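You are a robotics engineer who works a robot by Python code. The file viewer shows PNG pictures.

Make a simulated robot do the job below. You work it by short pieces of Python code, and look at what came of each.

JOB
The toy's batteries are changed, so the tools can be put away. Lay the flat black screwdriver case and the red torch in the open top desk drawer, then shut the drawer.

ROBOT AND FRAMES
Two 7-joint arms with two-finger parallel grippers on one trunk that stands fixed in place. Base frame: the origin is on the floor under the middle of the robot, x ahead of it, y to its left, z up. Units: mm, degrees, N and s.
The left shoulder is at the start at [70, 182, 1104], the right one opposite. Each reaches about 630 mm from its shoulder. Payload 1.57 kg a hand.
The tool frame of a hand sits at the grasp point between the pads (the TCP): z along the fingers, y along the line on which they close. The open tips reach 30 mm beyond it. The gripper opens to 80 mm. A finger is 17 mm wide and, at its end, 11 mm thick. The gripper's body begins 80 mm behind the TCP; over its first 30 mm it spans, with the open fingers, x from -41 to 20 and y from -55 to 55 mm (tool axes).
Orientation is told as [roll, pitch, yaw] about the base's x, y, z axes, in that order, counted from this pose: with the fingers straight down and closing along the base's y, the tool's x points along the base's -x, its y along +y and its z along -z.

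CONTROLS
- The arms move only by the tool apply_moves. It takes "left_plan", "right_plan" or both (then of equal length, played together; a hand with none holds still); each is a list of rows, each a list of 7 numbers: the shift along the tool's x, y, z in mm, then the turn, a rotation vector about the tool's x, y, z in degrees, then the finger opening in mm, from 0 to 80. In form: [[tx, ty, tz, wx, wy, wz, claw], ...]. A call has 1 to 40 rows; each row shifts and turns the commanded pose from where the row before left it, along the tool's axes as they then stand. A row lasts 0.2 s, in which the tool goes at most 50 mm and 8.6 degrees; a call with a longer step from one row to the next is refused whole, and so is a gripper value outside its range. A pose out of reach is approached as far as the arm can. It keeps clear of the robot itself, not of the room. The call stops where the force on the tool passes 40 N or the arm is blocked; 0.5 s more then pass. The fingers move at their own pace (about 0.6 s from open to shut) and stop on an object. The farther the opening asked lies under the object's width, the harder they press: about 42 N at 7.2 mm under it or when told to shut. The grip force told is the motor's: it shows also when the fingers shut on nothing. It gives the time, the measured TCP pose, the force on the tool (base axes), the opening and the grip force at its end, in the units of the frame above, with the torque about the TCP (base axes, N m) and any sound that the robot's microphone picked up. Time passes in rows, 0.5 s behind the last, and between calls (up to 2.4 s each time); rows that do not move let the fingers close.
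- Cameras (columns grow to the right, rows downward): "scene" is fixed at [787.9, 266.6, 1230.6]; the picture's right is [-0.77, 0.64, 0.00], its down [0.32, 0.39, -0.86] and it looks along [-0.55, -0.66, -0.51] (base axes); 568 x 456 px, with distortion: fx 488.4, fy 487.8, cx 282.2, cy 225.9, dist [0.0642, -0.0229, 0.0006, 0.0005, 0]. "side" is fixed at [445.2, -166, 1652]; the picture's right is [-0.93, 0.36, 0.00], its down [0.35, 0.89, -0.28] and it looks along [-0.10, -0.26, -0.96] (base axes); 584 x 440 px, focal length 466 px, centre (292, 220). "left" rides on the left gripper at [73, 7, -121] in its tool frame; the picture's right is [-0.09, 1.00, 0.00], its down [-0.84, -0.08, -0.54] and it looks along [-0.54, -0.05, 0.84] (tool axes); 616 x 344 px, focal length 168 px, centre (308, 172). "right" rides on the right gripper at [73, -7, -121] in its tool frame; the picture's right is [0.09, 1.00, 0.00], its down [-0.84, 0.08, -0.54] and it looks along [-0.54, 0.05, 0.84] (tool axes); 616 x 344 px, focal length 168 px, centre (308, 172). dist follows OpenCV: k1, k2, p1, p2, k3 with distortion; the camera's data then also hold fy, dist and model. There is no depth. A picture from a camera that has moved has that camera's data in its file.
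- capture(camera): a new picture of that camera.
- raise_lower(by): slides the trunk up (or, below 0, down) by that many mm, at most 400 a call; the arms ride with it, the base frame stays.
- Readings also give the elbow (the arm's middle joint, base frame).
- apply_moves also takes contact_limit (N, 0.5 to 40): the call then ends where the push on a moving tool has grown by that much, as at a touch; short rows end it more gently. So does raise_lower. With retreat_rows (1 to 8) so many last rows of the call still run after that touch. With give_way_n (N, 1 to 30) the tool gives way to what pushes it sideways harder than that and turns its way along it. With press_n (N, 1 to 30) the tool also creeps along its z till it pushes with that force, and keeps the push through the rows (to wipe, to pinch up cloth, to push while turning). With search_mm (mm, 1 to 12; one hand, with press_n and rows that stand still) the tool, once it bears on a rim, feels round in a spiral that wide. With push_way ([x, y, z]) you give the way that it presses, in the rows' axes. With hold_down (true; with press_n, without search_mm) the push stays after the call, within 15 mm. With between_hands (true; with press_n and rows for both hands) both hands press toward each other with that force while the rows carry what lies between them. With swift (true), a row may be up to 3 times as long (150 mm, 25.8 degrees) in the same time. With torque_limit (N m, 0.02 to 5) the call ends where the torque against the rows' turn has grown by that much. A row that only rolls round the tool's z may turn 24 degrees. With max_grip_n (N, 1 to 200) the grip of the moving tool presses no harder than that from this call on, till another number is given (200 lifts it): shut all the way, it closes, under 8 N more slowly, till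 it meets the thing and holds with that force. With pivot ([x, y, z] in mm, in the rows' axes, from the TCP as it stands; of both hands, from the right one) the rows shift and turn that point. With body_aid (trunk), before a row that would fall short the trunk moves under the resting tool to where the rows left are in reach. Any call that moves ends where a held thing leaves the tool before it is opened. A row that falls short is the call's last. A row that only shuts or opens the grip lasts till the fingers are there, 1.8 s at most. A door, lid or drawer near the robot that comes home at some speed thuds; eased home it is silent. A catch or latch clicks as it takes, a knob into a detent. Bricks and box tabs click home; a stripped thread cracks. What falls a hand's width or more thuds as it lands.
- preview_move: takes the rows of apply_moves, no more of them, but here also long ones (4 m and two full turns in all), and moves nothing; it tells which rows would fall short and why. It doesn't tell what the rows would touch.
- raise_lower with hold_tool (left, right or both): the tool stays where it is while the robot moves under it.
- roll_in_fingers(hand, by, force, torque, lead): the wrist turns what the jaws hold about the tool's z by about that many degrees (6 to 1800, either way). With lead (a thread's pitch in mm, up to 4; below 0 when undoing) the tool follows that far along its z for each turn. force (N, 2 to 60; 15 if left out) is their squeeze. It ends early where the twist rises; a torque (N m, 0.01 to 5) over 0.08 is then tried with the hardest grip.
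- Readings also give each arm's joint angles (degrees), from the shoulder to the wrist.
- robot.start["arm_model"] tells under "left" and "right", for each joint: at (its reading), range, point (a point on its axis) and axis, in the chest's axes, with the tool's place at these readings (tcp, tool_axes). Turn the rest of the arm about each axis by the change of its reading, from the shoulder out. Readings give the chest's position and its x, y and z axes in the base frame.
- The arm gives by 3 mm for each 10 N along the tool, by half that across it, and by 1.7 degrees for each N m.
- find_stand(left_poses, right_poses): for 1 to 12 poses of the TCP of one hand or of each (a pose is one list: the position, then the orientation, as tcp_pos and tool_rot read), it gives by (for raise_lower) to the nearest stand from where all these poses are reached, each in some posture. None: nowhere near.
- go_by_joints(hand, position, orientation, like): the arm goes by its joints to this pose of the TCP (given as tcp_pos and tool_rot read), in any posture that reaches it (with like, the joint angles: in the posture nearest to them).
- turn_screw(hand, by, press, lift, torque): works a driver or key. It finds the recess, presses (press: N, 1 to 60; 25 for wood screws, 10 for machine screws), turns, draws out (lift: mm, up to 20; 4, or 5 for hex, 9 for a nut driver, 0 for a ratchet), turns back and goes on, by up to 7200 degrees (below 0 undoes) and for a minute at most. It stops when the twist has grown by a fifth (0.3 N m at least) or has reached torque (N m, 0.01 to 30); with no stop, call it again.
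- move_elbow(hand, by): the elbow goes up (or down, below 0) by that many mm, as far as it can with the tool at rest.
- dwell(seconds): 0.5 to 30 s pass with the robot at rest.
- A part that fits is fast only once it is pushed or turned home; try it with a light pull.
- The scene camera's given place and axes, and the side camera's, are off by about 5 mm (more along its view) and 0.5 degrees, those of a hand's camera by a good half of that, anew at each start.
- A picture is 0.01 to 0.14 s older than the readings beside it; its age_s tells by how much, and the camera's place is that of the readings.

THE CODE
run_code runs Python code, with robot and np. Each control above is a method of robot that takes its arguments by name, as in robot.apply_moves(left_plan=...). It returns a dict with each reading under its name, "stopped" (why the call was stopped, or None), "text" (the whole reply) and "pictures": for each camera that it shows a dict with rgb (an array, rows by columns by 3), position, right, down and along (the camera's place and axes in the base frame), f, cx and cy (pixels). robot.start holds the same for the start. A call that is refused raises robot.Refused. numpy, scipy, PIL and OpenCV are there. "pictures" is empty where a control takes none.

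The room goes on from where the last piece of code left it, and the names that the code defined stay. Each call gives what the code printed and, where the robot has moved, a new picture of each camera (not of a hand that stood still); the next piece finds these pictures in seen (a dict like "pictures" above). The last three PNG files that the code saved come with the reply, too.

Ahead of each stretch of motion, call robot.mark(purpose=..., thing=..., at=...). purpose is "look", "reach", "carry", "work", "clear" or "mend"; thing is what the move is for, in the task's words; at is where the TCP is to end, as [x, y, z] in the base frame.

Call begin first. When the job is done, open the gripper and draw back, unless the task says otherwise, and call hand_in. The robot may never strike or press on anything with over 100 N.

Request:
begin()

```text
The code runs in /workdir/runs/start0.
clock: 0.0
left_tcp_pos: [323.7, -54.5, 1019.8]
left_tool_rot: [0.1, 0.0, -0.2]
left_ft_force: [0.4, 0.3, 0.3]
left_wrist_torque: [-0.01, -0.01, 0.04]
left_width: 80.1
left_grip_force: 0.0
left_joint angles: [99.2, -9.0, -65.6, 71.7, 91.8, -114.5, 82.9]
left_elbow: [280.5, 127.8, 1148.1]
right_tcp_pos: [242.1, -325.2, 967.9]
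right_tool_rot: [0.1, 0.1, 0.1]
right_ft_force: [0.0, 0.1, -0.3]
right_wrist_torque: [0.01, -0.03, -0.02]
right_width: 79.9
right_grip_force: 0.1
right_joint angles: [-31.7, 82.4, 58.6, 125.5, -79.5, 115.3, -147.7]
right_elbow: [74.7, -402.7, 1087.8]
trunk travel left (down, up): [-741.0, 199.0]
chest position: [2.5, -3.3, 1104.4]
chest axes: [[1.0, -0.0004, -0.002], [0.0004, 1.0, 0.0021], [0.002, -0.0021, 1.0]]
at 0 s; pictures: scene, right, left, side
```

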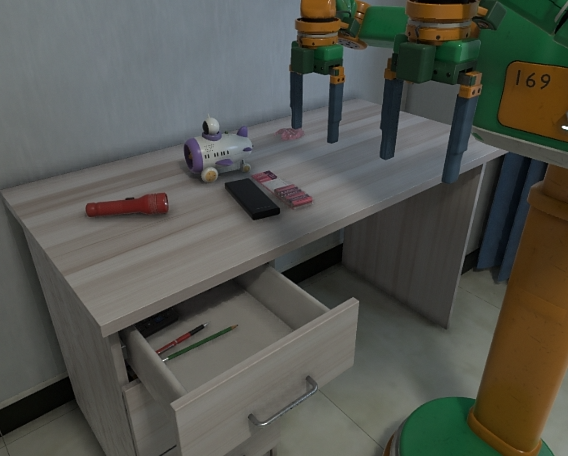

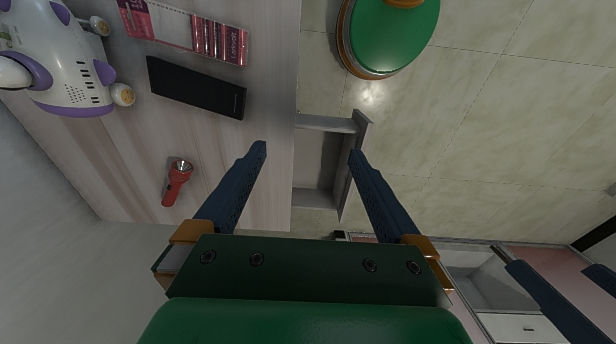

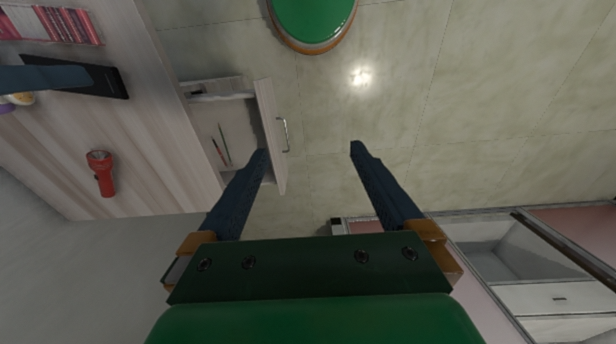

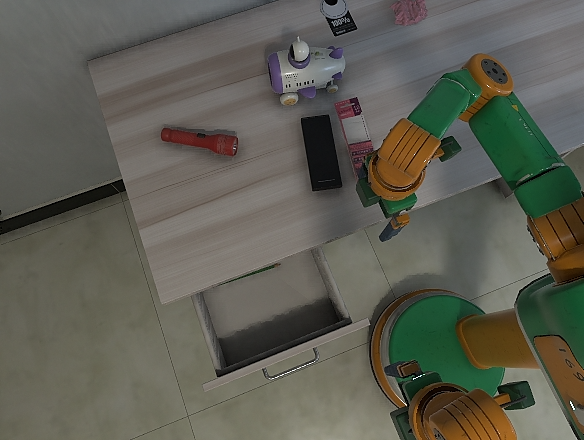

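```python
from PIL import Image
import cv2, json
S=robot.start
print(S.keys())
P=S['pictures']
for k,v in P.items():
    print(k,{a:(b if a!='rgb' else b.shape) for a,b in v.items()})
    Image.fromarray(v['rgb']).save(f's0_{k}_raw.png')
print(S['arm_model'])
def up(pic,name,box=None,s=3):
    im=Image.fromarray(pic['rgb'])
    if box: im=im.crop(box)
    im=im.resize((im.width*s,im.height*s),Image.BICUBIC)
    im.save(name)
up(P['scene'],'a.png',s=3)
up(P['side'],'b.png',s=3)
up(P['right'],'c.png',s=3)
```

```text
dict_keys(['stopped', 'text', 'clock', 'left_tcp_pos', 'left_tool_rot', 'left_ft_force', 'left_wrist_torque', 'left_width', 'left_grip_force', 'left_joint angles', 'left_elbow', 'right_tcp_pos', 'right_tool_rot', 'right_ft_force', 'right_wrist_torque', 'right_width', 'right_grip_force', 'right_joint angles', 'right_elbow', 'trunk travel left (down, up)', 'chest position', 'chest axes', 'pictures', 'arm_model'])
scene {'position': array([ 787.9,  266.6, 1230.6]), 'right': array([-0.7703,  0.6376,  0.    ]), 'down': array([ 0.3234,  0.3907, -0.8619]), 'along': array([-0.5496, -0.6639, -0.5071]), 'f': 488.4, 'cx': 282.2, 'cy': 225.9, 'fy': 487.8, 'dist': array([ 0.0642, -0.0229,  0.0006,  0.0005,  0.    ]), 'model': 'radial', 'age_s': 0.071, 'rgb': (456, 568, 3)}
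right {'position': array([ 168.1, -332.4, 1089.5]), 'right': array([-0.091 ,  0.9958,  0.0025]), 'down': array([0.8373, 0.0751, 0.5416]), 'along': array([ 0.5392,  0.0514, -0.8407]), 'f': 167.9, 'cx': 308.0, 'cy': 172.0, 'age_s': 0.033, 'rgb': (344, 616, 3)}
left {'position': array([ 252. ,  -46.8, 1142. ]), 'right': array([0.0921, 0.9958, 0.0014]), 'down': array([ 0.8374, -0.0782,  0.541 ]), 'along': array([ 0.5389, -0.0486, -0.841 ]), 'f': 167.9, 'cx': 308.0, 'cy': 172.0, 'age_s': 0.023, 'rgb': (344, 616, 3)}
side {'position': array([ 445.2, -166. , 1652. ]), 'right': array([-0.931,  0.365,  0.   ]), 'down': array([ 0.3508,  0.8948, -0.2761]), 'along': array([-0.1008, -0.257 , -0.9611]), 'f': 465.9, 'cx': 292.0, 'cy': 220.0, 'age_s': 0.13, 'rgb': (440, 584, 3)}
{'left': {'at': [99.21, -8.99, -65.64, 71.65, 91.76, -114.45, 82.94], 'range': [[-66.0, 170.0], [-23.0, 147.0], [-147.0, 147.0], [2.0, 144.0], [-164.0, 164.0], [-115.0, 115.0], [-172.0, 172.0]], 'point': [[67.8, 132.1, -0.3], [67.8, 184.4, -0.5], [131.7, 174.1, 10.1], [276.1, 130.2, 43.2], [305.3, 75.0, 70.8], [320.4, -48.7, 127.9], [320.6, -48.9, 72.9]], 'axis': [[0.0, -1.0, 0.0021], [-0.162, 0.0021, 0.9868], [-0.9747, 0.1559, -0.1604], [0.084, -0.4093, -0.9085], [-0.1101, 0.9024, -0.4167], [-0.9925, -0.1224, -0.0028], [-0.0031, 0.0026, 1.0]], 'slides': [False, False, False, False, False, False, False], 'tcp': [321.1, -49.3, -82.1], 'tool_axes': [[-1.0, 0.0006, -0.0031], [0.0006, 1.0, -0.0026], [0.0031, -0.0026, -1.0]]}, 'right': {'at': [-31.73, 82.36, 58.58, 125.53, -79.46, 115.32, -147.73], 'range': [[-66.0, 170.0], [-23.0, 147.0], [-147.0, 147.0], [2.0, 144.0], [-164.0, 164.0], [-115.0, 115.0], [-172.0, 172.0]], 'point': [[67.8, -127.5, 0.2], [67.8, -179.7, 0.3], [63.3, -244.7, -7.0], [72.5, -398.7, -13.9],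 [132.0, -387.0, 17.5], [236.5, -320.6, 76.2], [236.7, -320.8, 21.2]], 'axis': [[0.0, -1.0, 0.0021], [-0.8516, 0.0011, 0.5243], [-0.0697, -0.9914, -0.1111], [-0.4558, -0.0674, 0.8875], [0.7627, 0.4845, 0.4285], [-0.5345, 0.8451, -0.0043], [0.0029, -0.0032, -1.0]], 'slides': [False, False, False, False, False, False, False], 'tcp': [237.1, -321.2, -133.8], 'tool_axes': [[-1.0, -0.0008, -0.0029], [-0.0008, 1.0, -0.0032], [0.0029, -0.0032, -1.0]]}}
at 0 s; pictures: a.png, b.png, c.png
```

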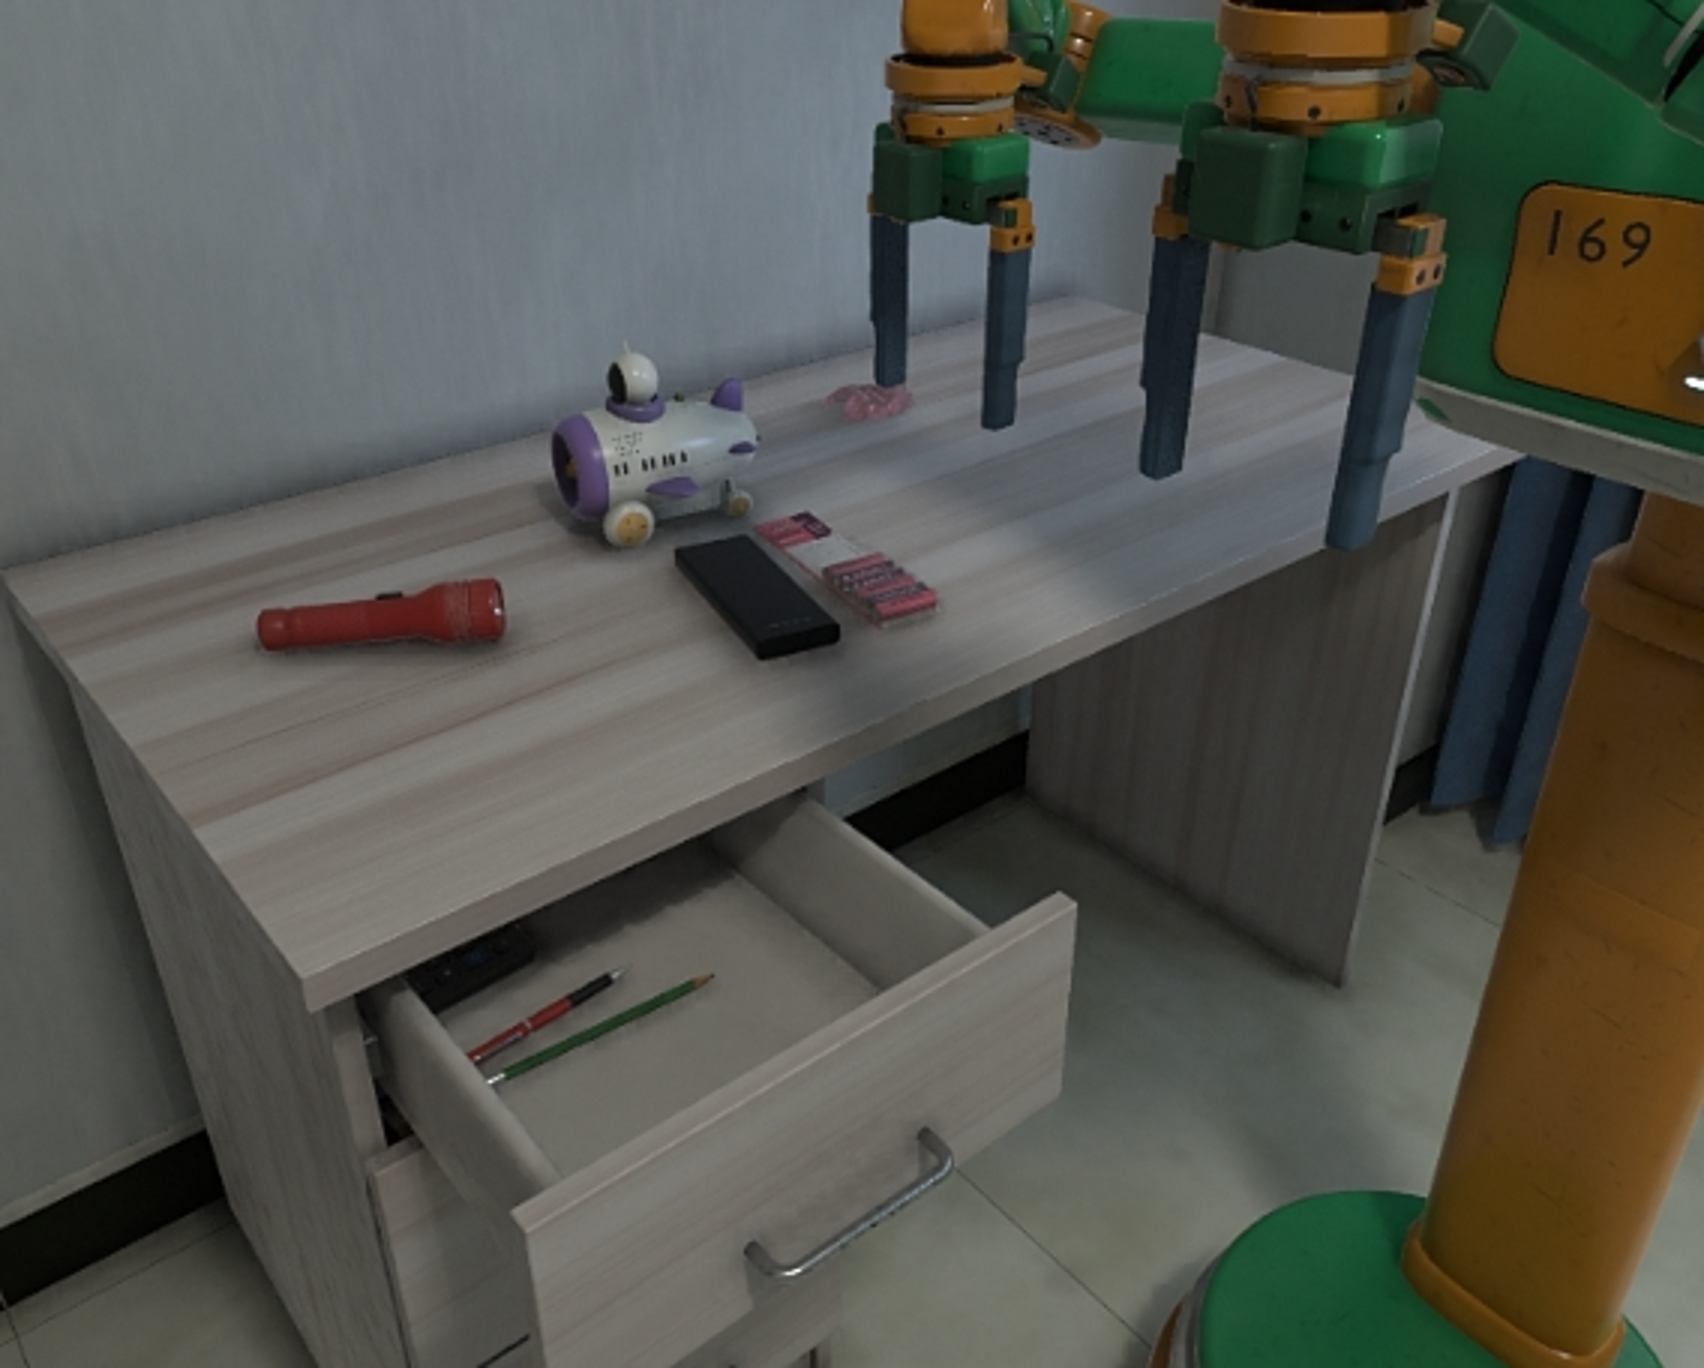

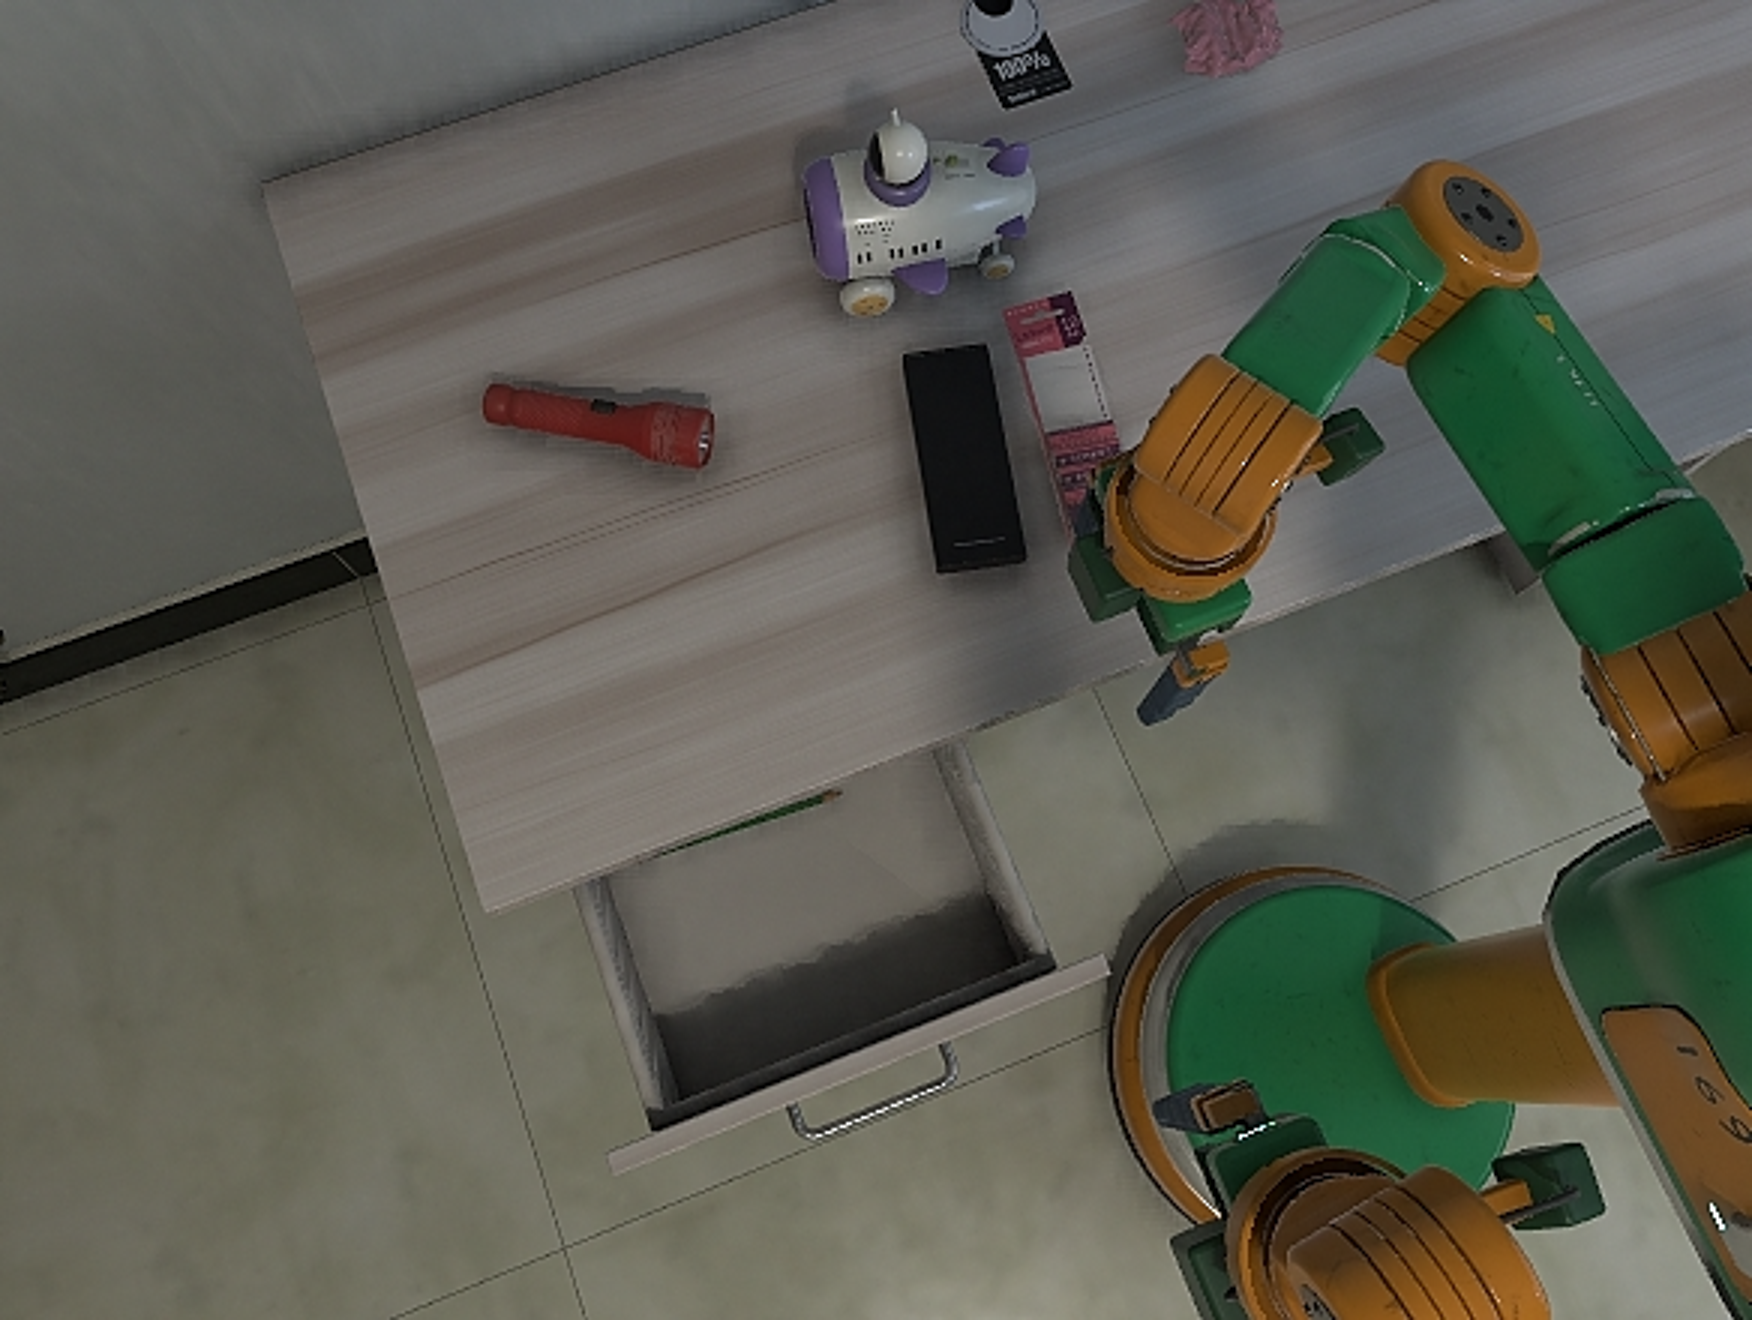

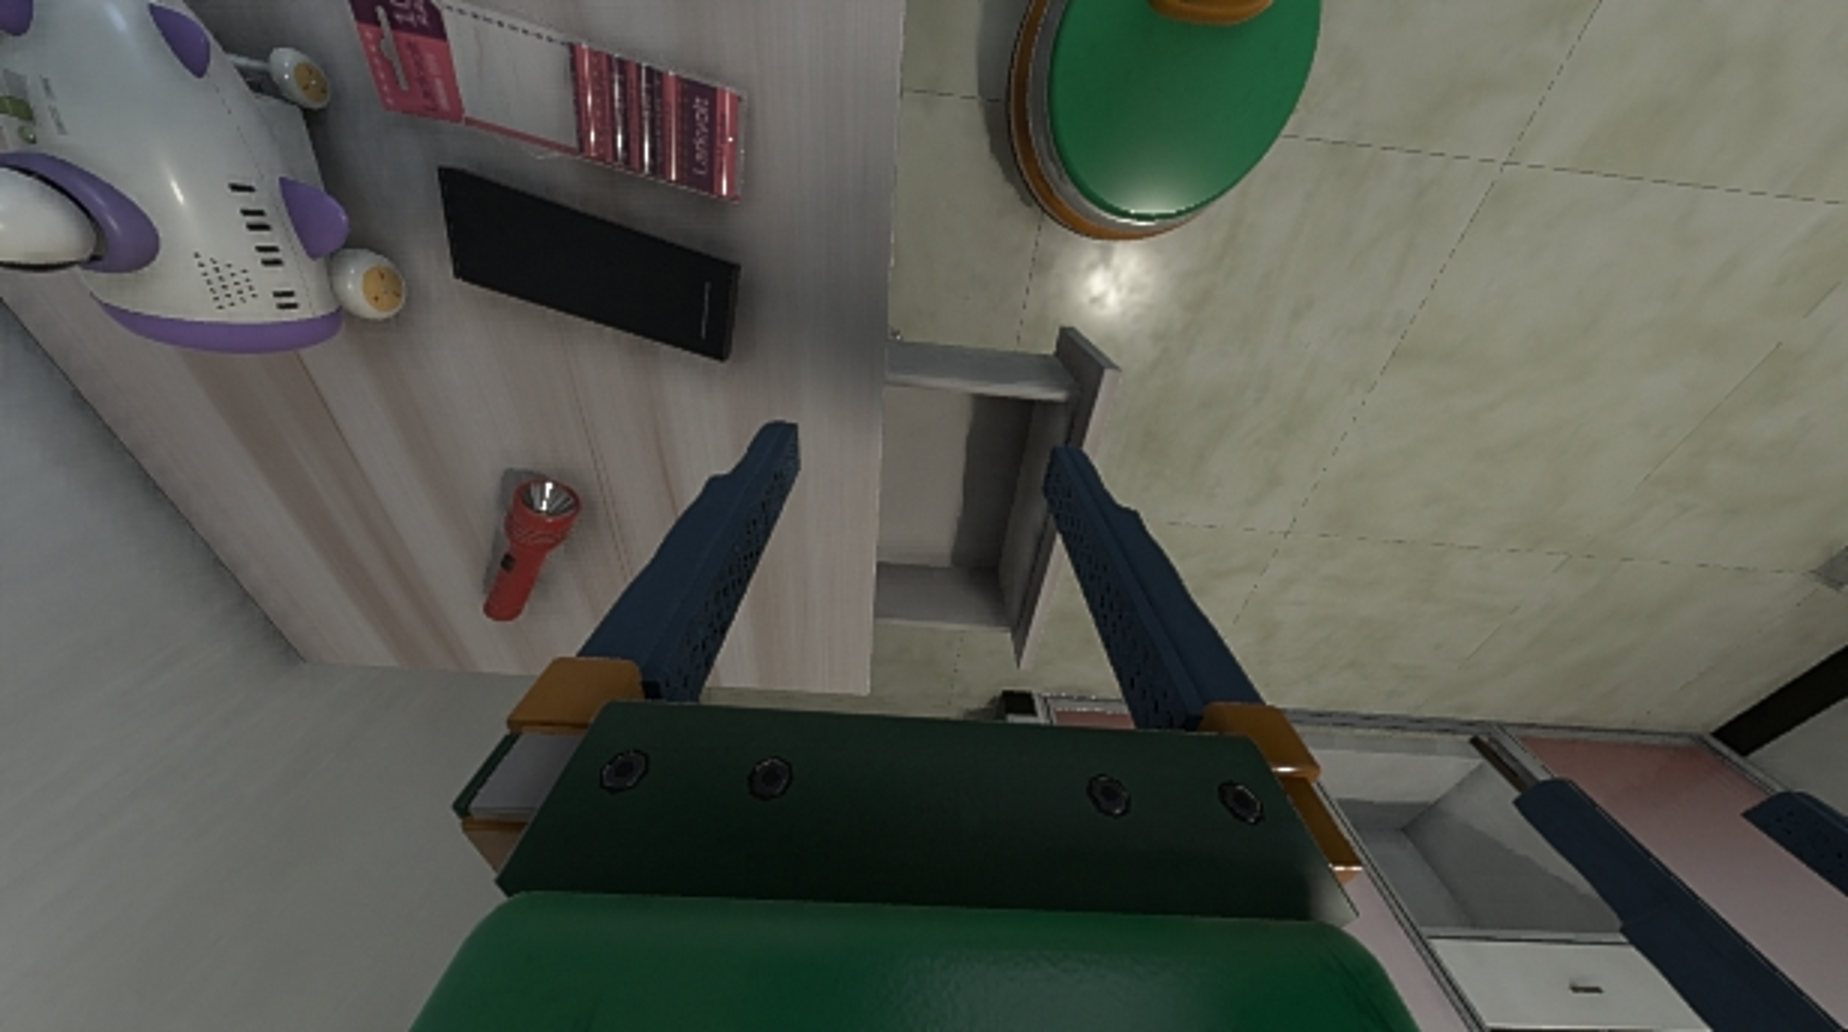

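```python
from scipy.spatial.transform import Rotation as Rot
def ray(pic,u,v):
    if 'dist' in pic:
        K=np.array([[pic['f'],0,pic['cx']],[0,pic['fy'],pic['cy']],[0,0,1]])
        x,y=cv2.undistortPoints(np.array([[[u,v]]],float),K,np.array(pic['dist']))[0,0]
    else:
        x=(u-pic['cx'])/pic['f'];y=(v-pic['cy'])/pic['f']
    d=x*np.array(pic['right'])+y*np.array(pic['down'])+np.array(pic['along'])
    return np.array(pic['position'],float),d/np.linalg.norm(d)
def proj(pic,p):
    q=np.array(p,float)-pic['position']
    c=np.array([q@pic['right'],q@pic['down'],q@pic['along']])
    if 'dist' in pic:
        K=np.array([[pic['f'],0,pic['cx']],[0,pic['fy'],pic['cy']],[0,0,1]])
        return cv2.projectPoints(c[None],np.zeros(3),np.zeros(3),K,np.array(pic['dist']))[0][0,0]
    return np.array([pic['cx']+pic['f']*c[0]/c[2],pic['cy']+pic['f']*c[1]/c[2]])
def tri(obs):
    A=np.zeros((3,3));b=np.zeros(3);R=[]
    for pic,u,v in obs:
        o,d=ray(pic,u,v);M=np.eye(3)-np.outer(d,d);A+=M;b+=M@o;R.append((o,M))
    p=np.linalg.solve(A,b)
    return p,[round(float(np.linalg.norm(M@(p-o))),1) for o,M in R]
def onz(pic,u,v,z):
    o,d=ray(pic,u,v);return o+d*(z-o[2])/d[2]
np.set_printoptions(precision=1,suppress=True)
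def t3(name,**kw):
    p,e=tri([(P[k],(u+.5)/3-.5,(v+.5)/3-.5) for k,(u,v) in kw.items()]);print(name,p,e);return p
t3('desk front corner',scene=(303,980),side=(487,910),right=(869,694))
t3('desk back corner',scene=(2,571),side=(263,182),right=(305,661))
t3('front top far-x outer',scene=(527,1231),side=(614,1175))
t3('front top far-x inner',scene=(513,1212),side=(608,1155))
t3('front top near-x outer',scene=(1077,903),side=(1111,973),right=(1120,371))
t3('front top near-x inner',scene=(1060,892),side=(1103,953))
t3('case A',scene=(676,549),side=(903,354),right=(455,276))
t3('case B',scene=(746,534),side=(987,344),right=(439,167))
t3('case C',scene=(840,625),side=(1026,560),right=(739,264))
t3('case D',scene=(759,645),side=(937,571),right=(727,360))
t3('torch tail',scene=(260,630),side=(485,402),right=(503,612))
t3('torch head',scene=(500,609),side=(708,438),right=(549,497))
t3('torch switch',scene=(389,595),side=(603,406),right=(507,562))
t3('pencil tip',scene=(714,976),side=(843,793))
t3('handle1',scene=(752,1250),side=(795,1106))
t3('handle2',scene=(925,1135),side=(945,1047))
up(P['left'],'a.png',box=(0,0,360,240),s=5)
up(P['side'],'b.png',box=(140,80,400,220),s=7)
up(P['scene'],'c.png',box=(70,150,330,240),s=7)
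```

```text
desk front corner [ 643.6 -348.7  721.9] [6.5, 5.4, 2.3]
desk back corner [ 638.4 -937.9  725.9] [6.8, 7.5, 2.2]
front top far-x outer [ 623.3 -160.   696.5] [5.6, 5.6]
front top far-x inner [ 623.  -173.   696.4] [5.6, 5.6]
front top near-x outer [ 272.2 -162.   691.2] [7.7, 5.3, 4.2]
front top near-x inner [ 273.9 -172.2  696.2] [5.9, 5.9]
case A [ 239.9 -615.8  742.5] [7.8, 8.3, 3.7]
case B [ 182.1 -601.   743.6] [6.6, 6.6, 3.5]
case C [ 218.3 -440.3  739.1] [6.7, 8.1, 4.1]
case D [ 278.9 -455.2  738.4] [7.2, 8.0, 3.8]
torch tail [ 533.  -691.2  740.8] [6.7, 7.6, 2.9]
torch head [ 395.2 -603.4  747.4] [6.6, 6.4, 3.4]
torch switch [ 455.2 -647.7  759.8] [6.3, 7.4, 3.3]
pencil tip [ 390.8 -361.2  569.3] [6.2, 6.2]
handle1 [ 507.5 -156.6  593.6] [4.8, 4.8]
handle2 [ 390.9 -154.3  596.4] [5.6, 5.6]
at 0 s; pictures: a.png, b.png, c.png
```

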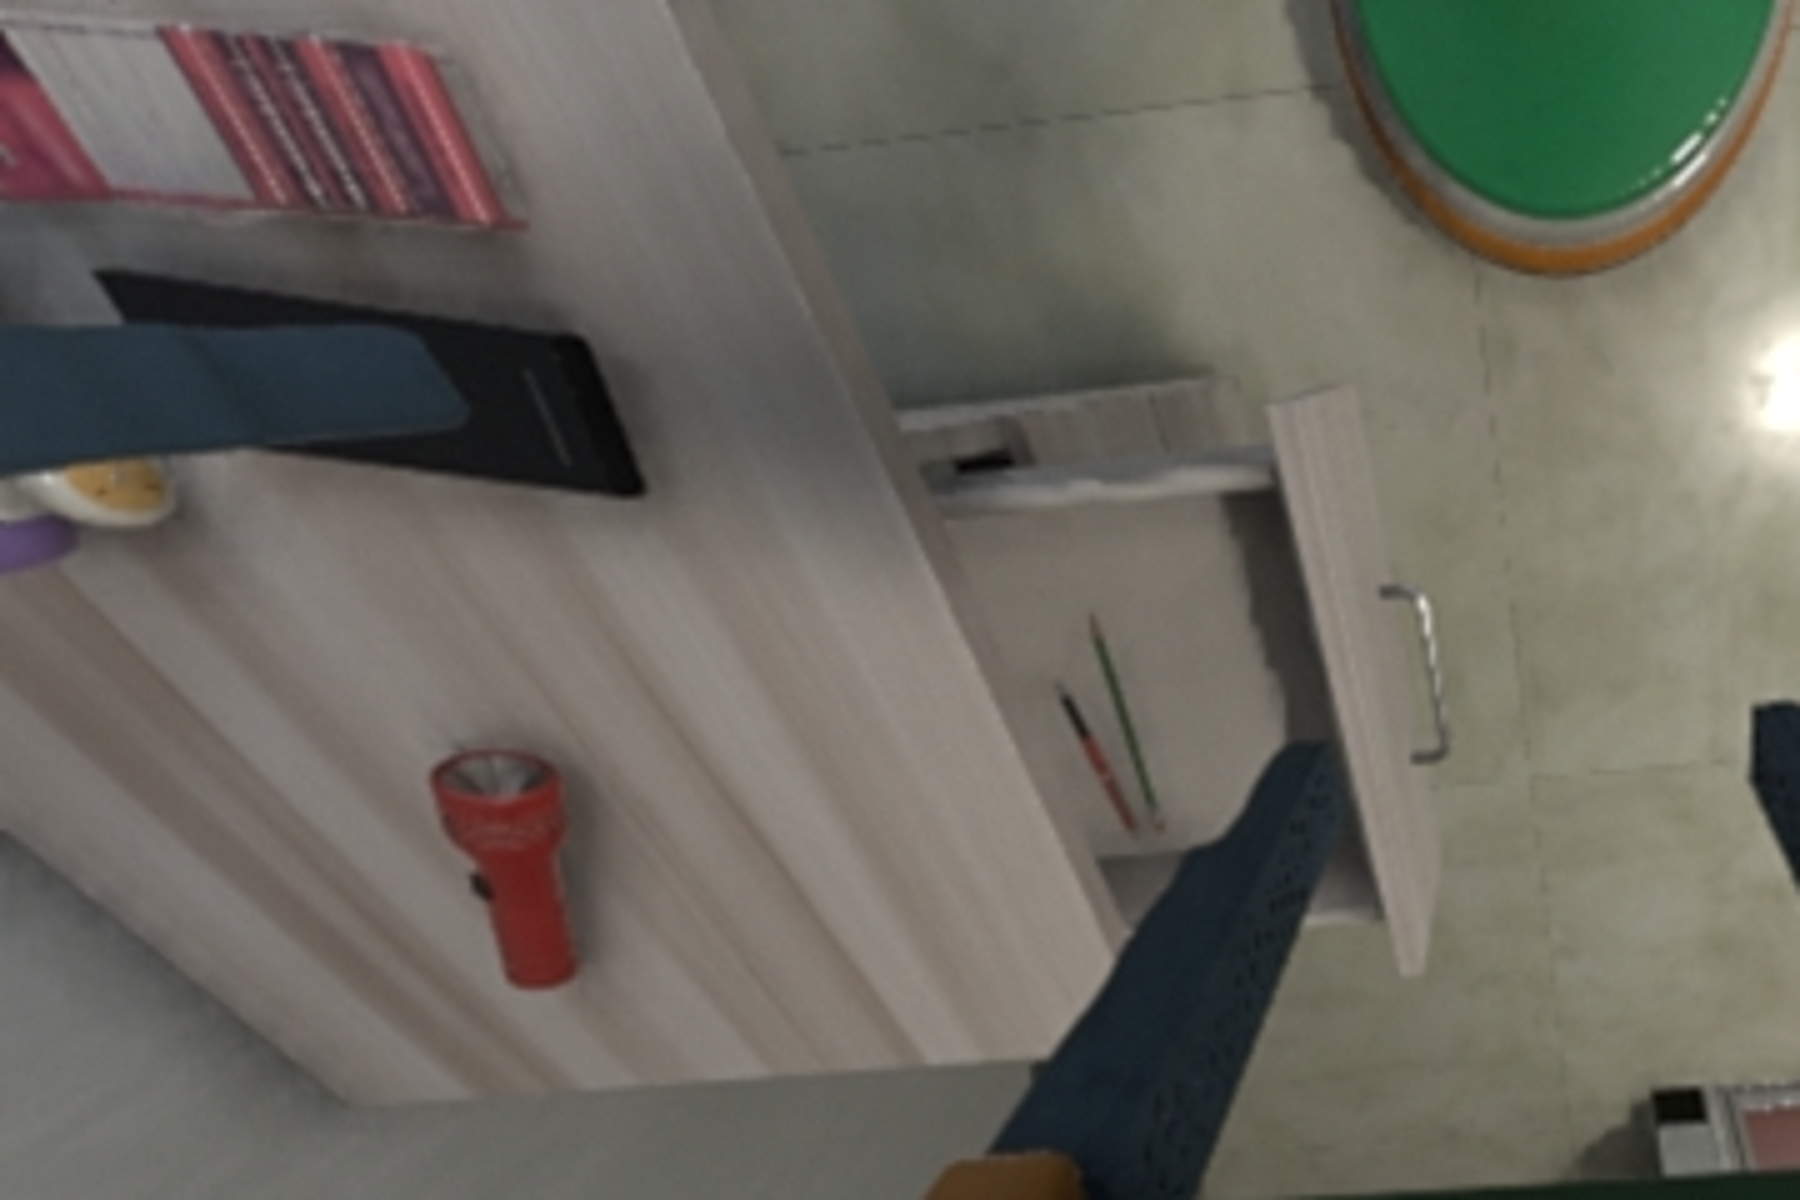

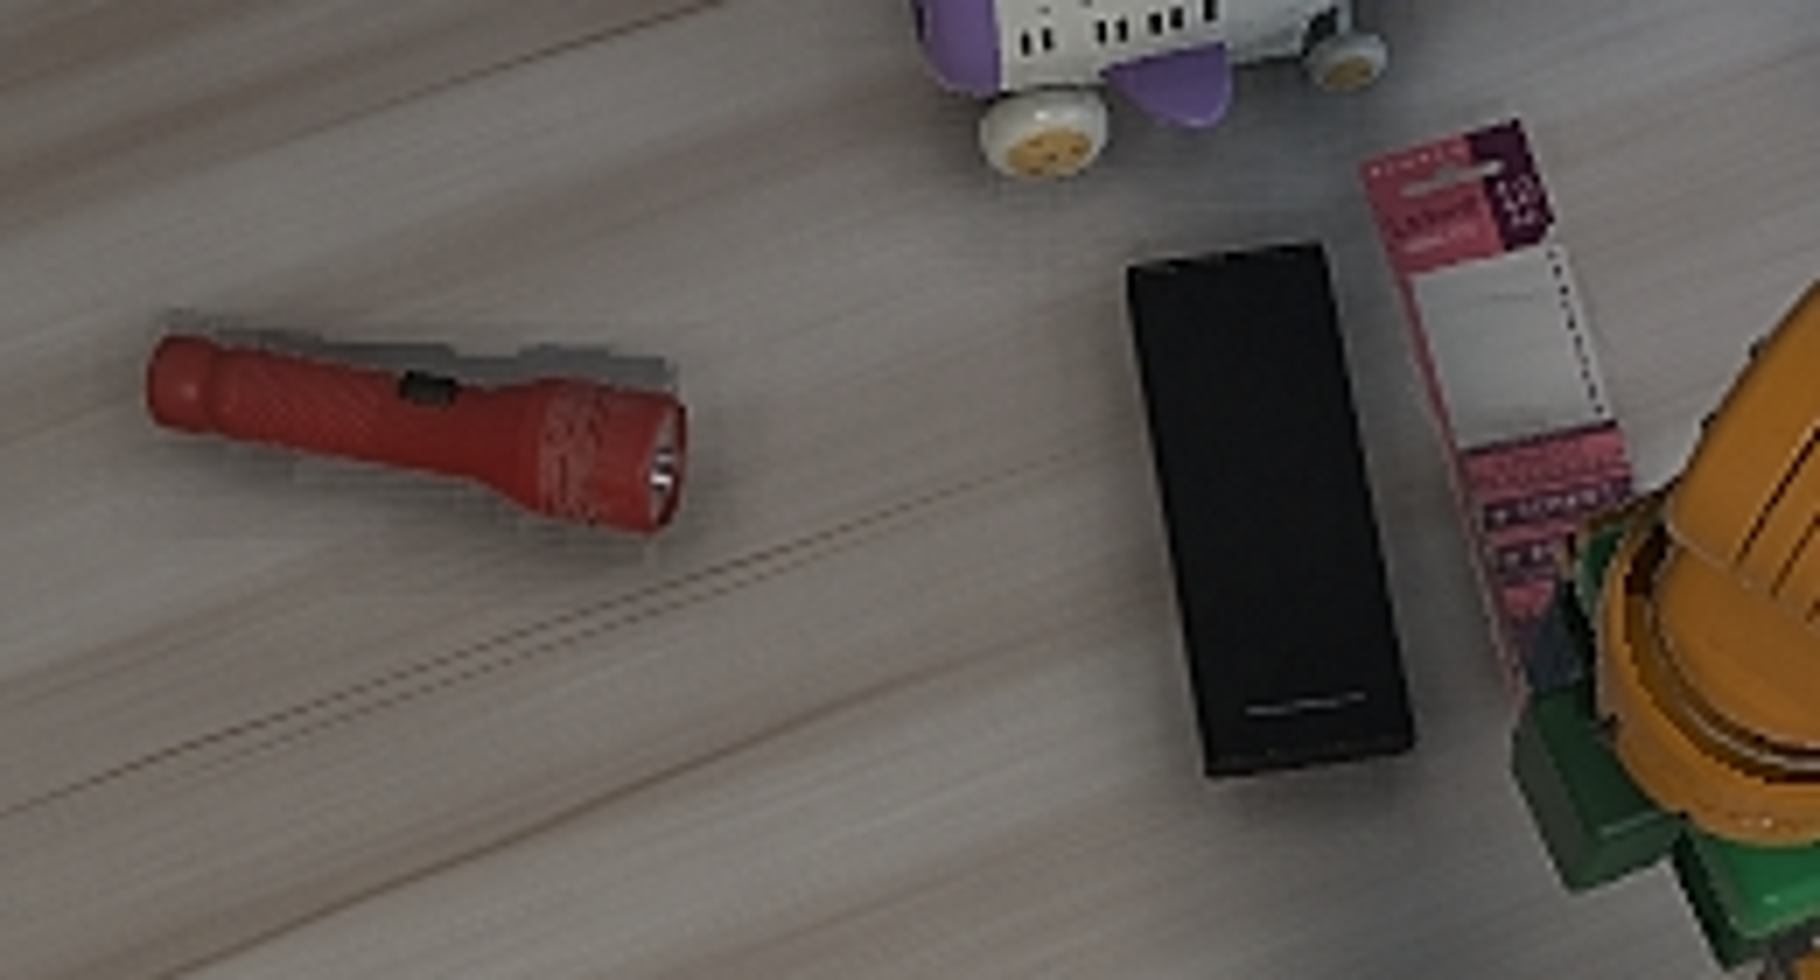

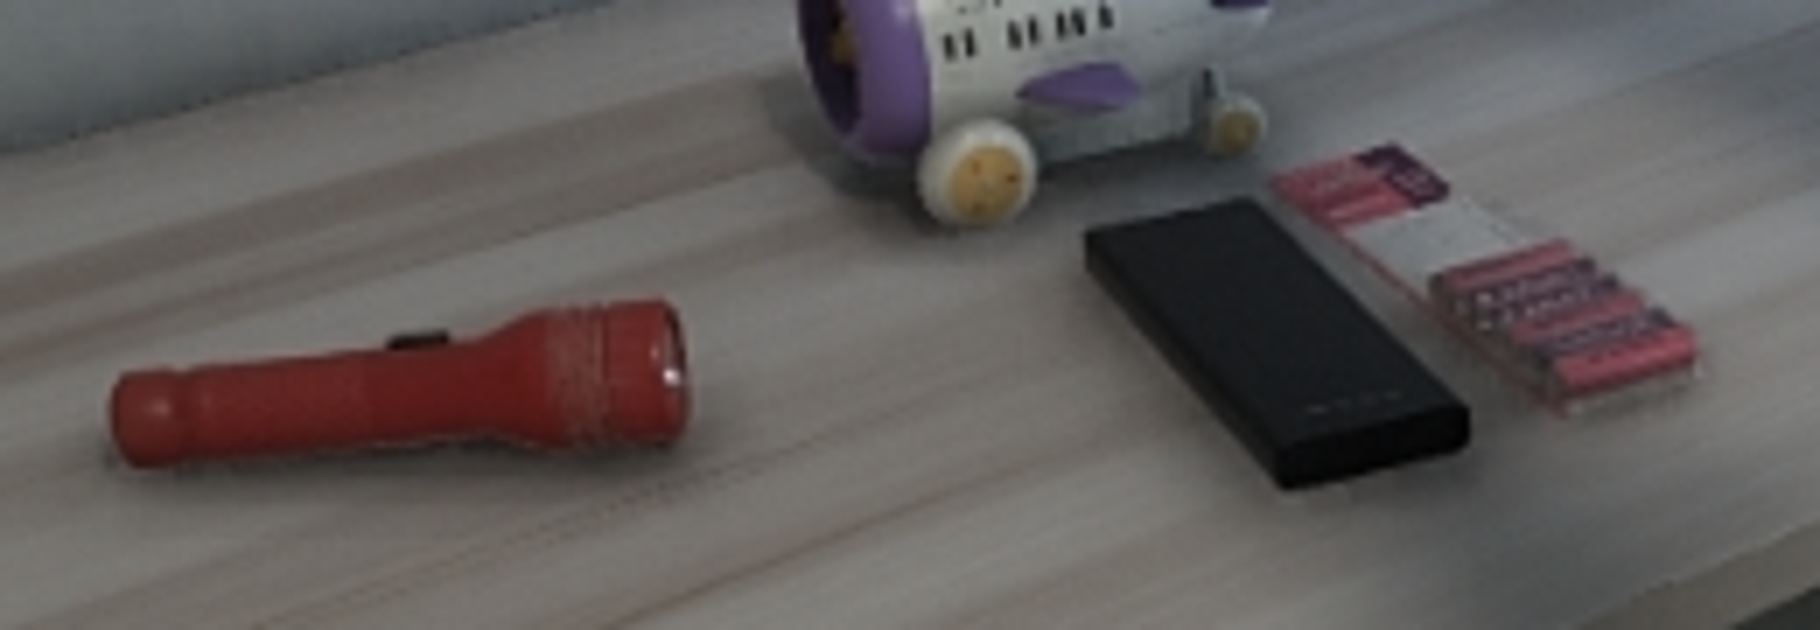

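```python
def avgcap(cam,n=4):
    ps=[robot.capture(camera=cam)['pictures'][cam] for _ in range(n)]
    p=dict(ps[-1]);p['rgbf']=np.mean([q['rgb'].astype(float) for q in ps],0);p['rgb']=p['rgbf'].round().astype(np.uint8);return p
A0={c:avgcap(c) for c in ['scene','side','left','right']}
from PIL import ImageDraw
def zoom(pic,name,box,s,gamma=0.7,marks=None,grid=10):
    f=pic.get('rgbf',pic['rgb'].astype(float))
    f=(255*(f/255)**gamma).clip(0,255).astype(np.uint8)
    im=Image.fromarray(f).crop(box);im=im.resize((im.width*s,im.height*s),Image.BICUBIC)
    d=ImageDraw.Draw(im)
    if marks is not None:
        for m in marks:
            u,v=proj(pic,m);x=(u-box[0]+.5)*s;y=(v-box[1]+.5)*s
            d.line([x-6,y,x+6,y],fill=(0,255,255));d.line([x,y-6,x,y+6],fill=(0,255,255))
    im.save(name)
zoom(A0['scene'],'a.png',(90,240,390,456),5)
zoom(A0['side'],'b.png',(150,200,450,420),5)
zoom(A0['scene'],'c.png',(270,90,500,200),7)
for k in A0: print(k,A0[k]['position'],A0[k]['along']*100)
```

```text
scene [ 787.9  266.6 1230.6] [-55.  -66.4 -50.7]
side [ 445.2 -166.  1652. ] [-10.1 -25.7 -96.1]
left [ 252.   -46.8 1142. ] [ 53.9  -4.9 -84.1]
right [ 168.1 -332.4 1089.5] [ 53.9   5.1 -84.1]
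at 0 s; pictures: a.png, b.png, c.png
```

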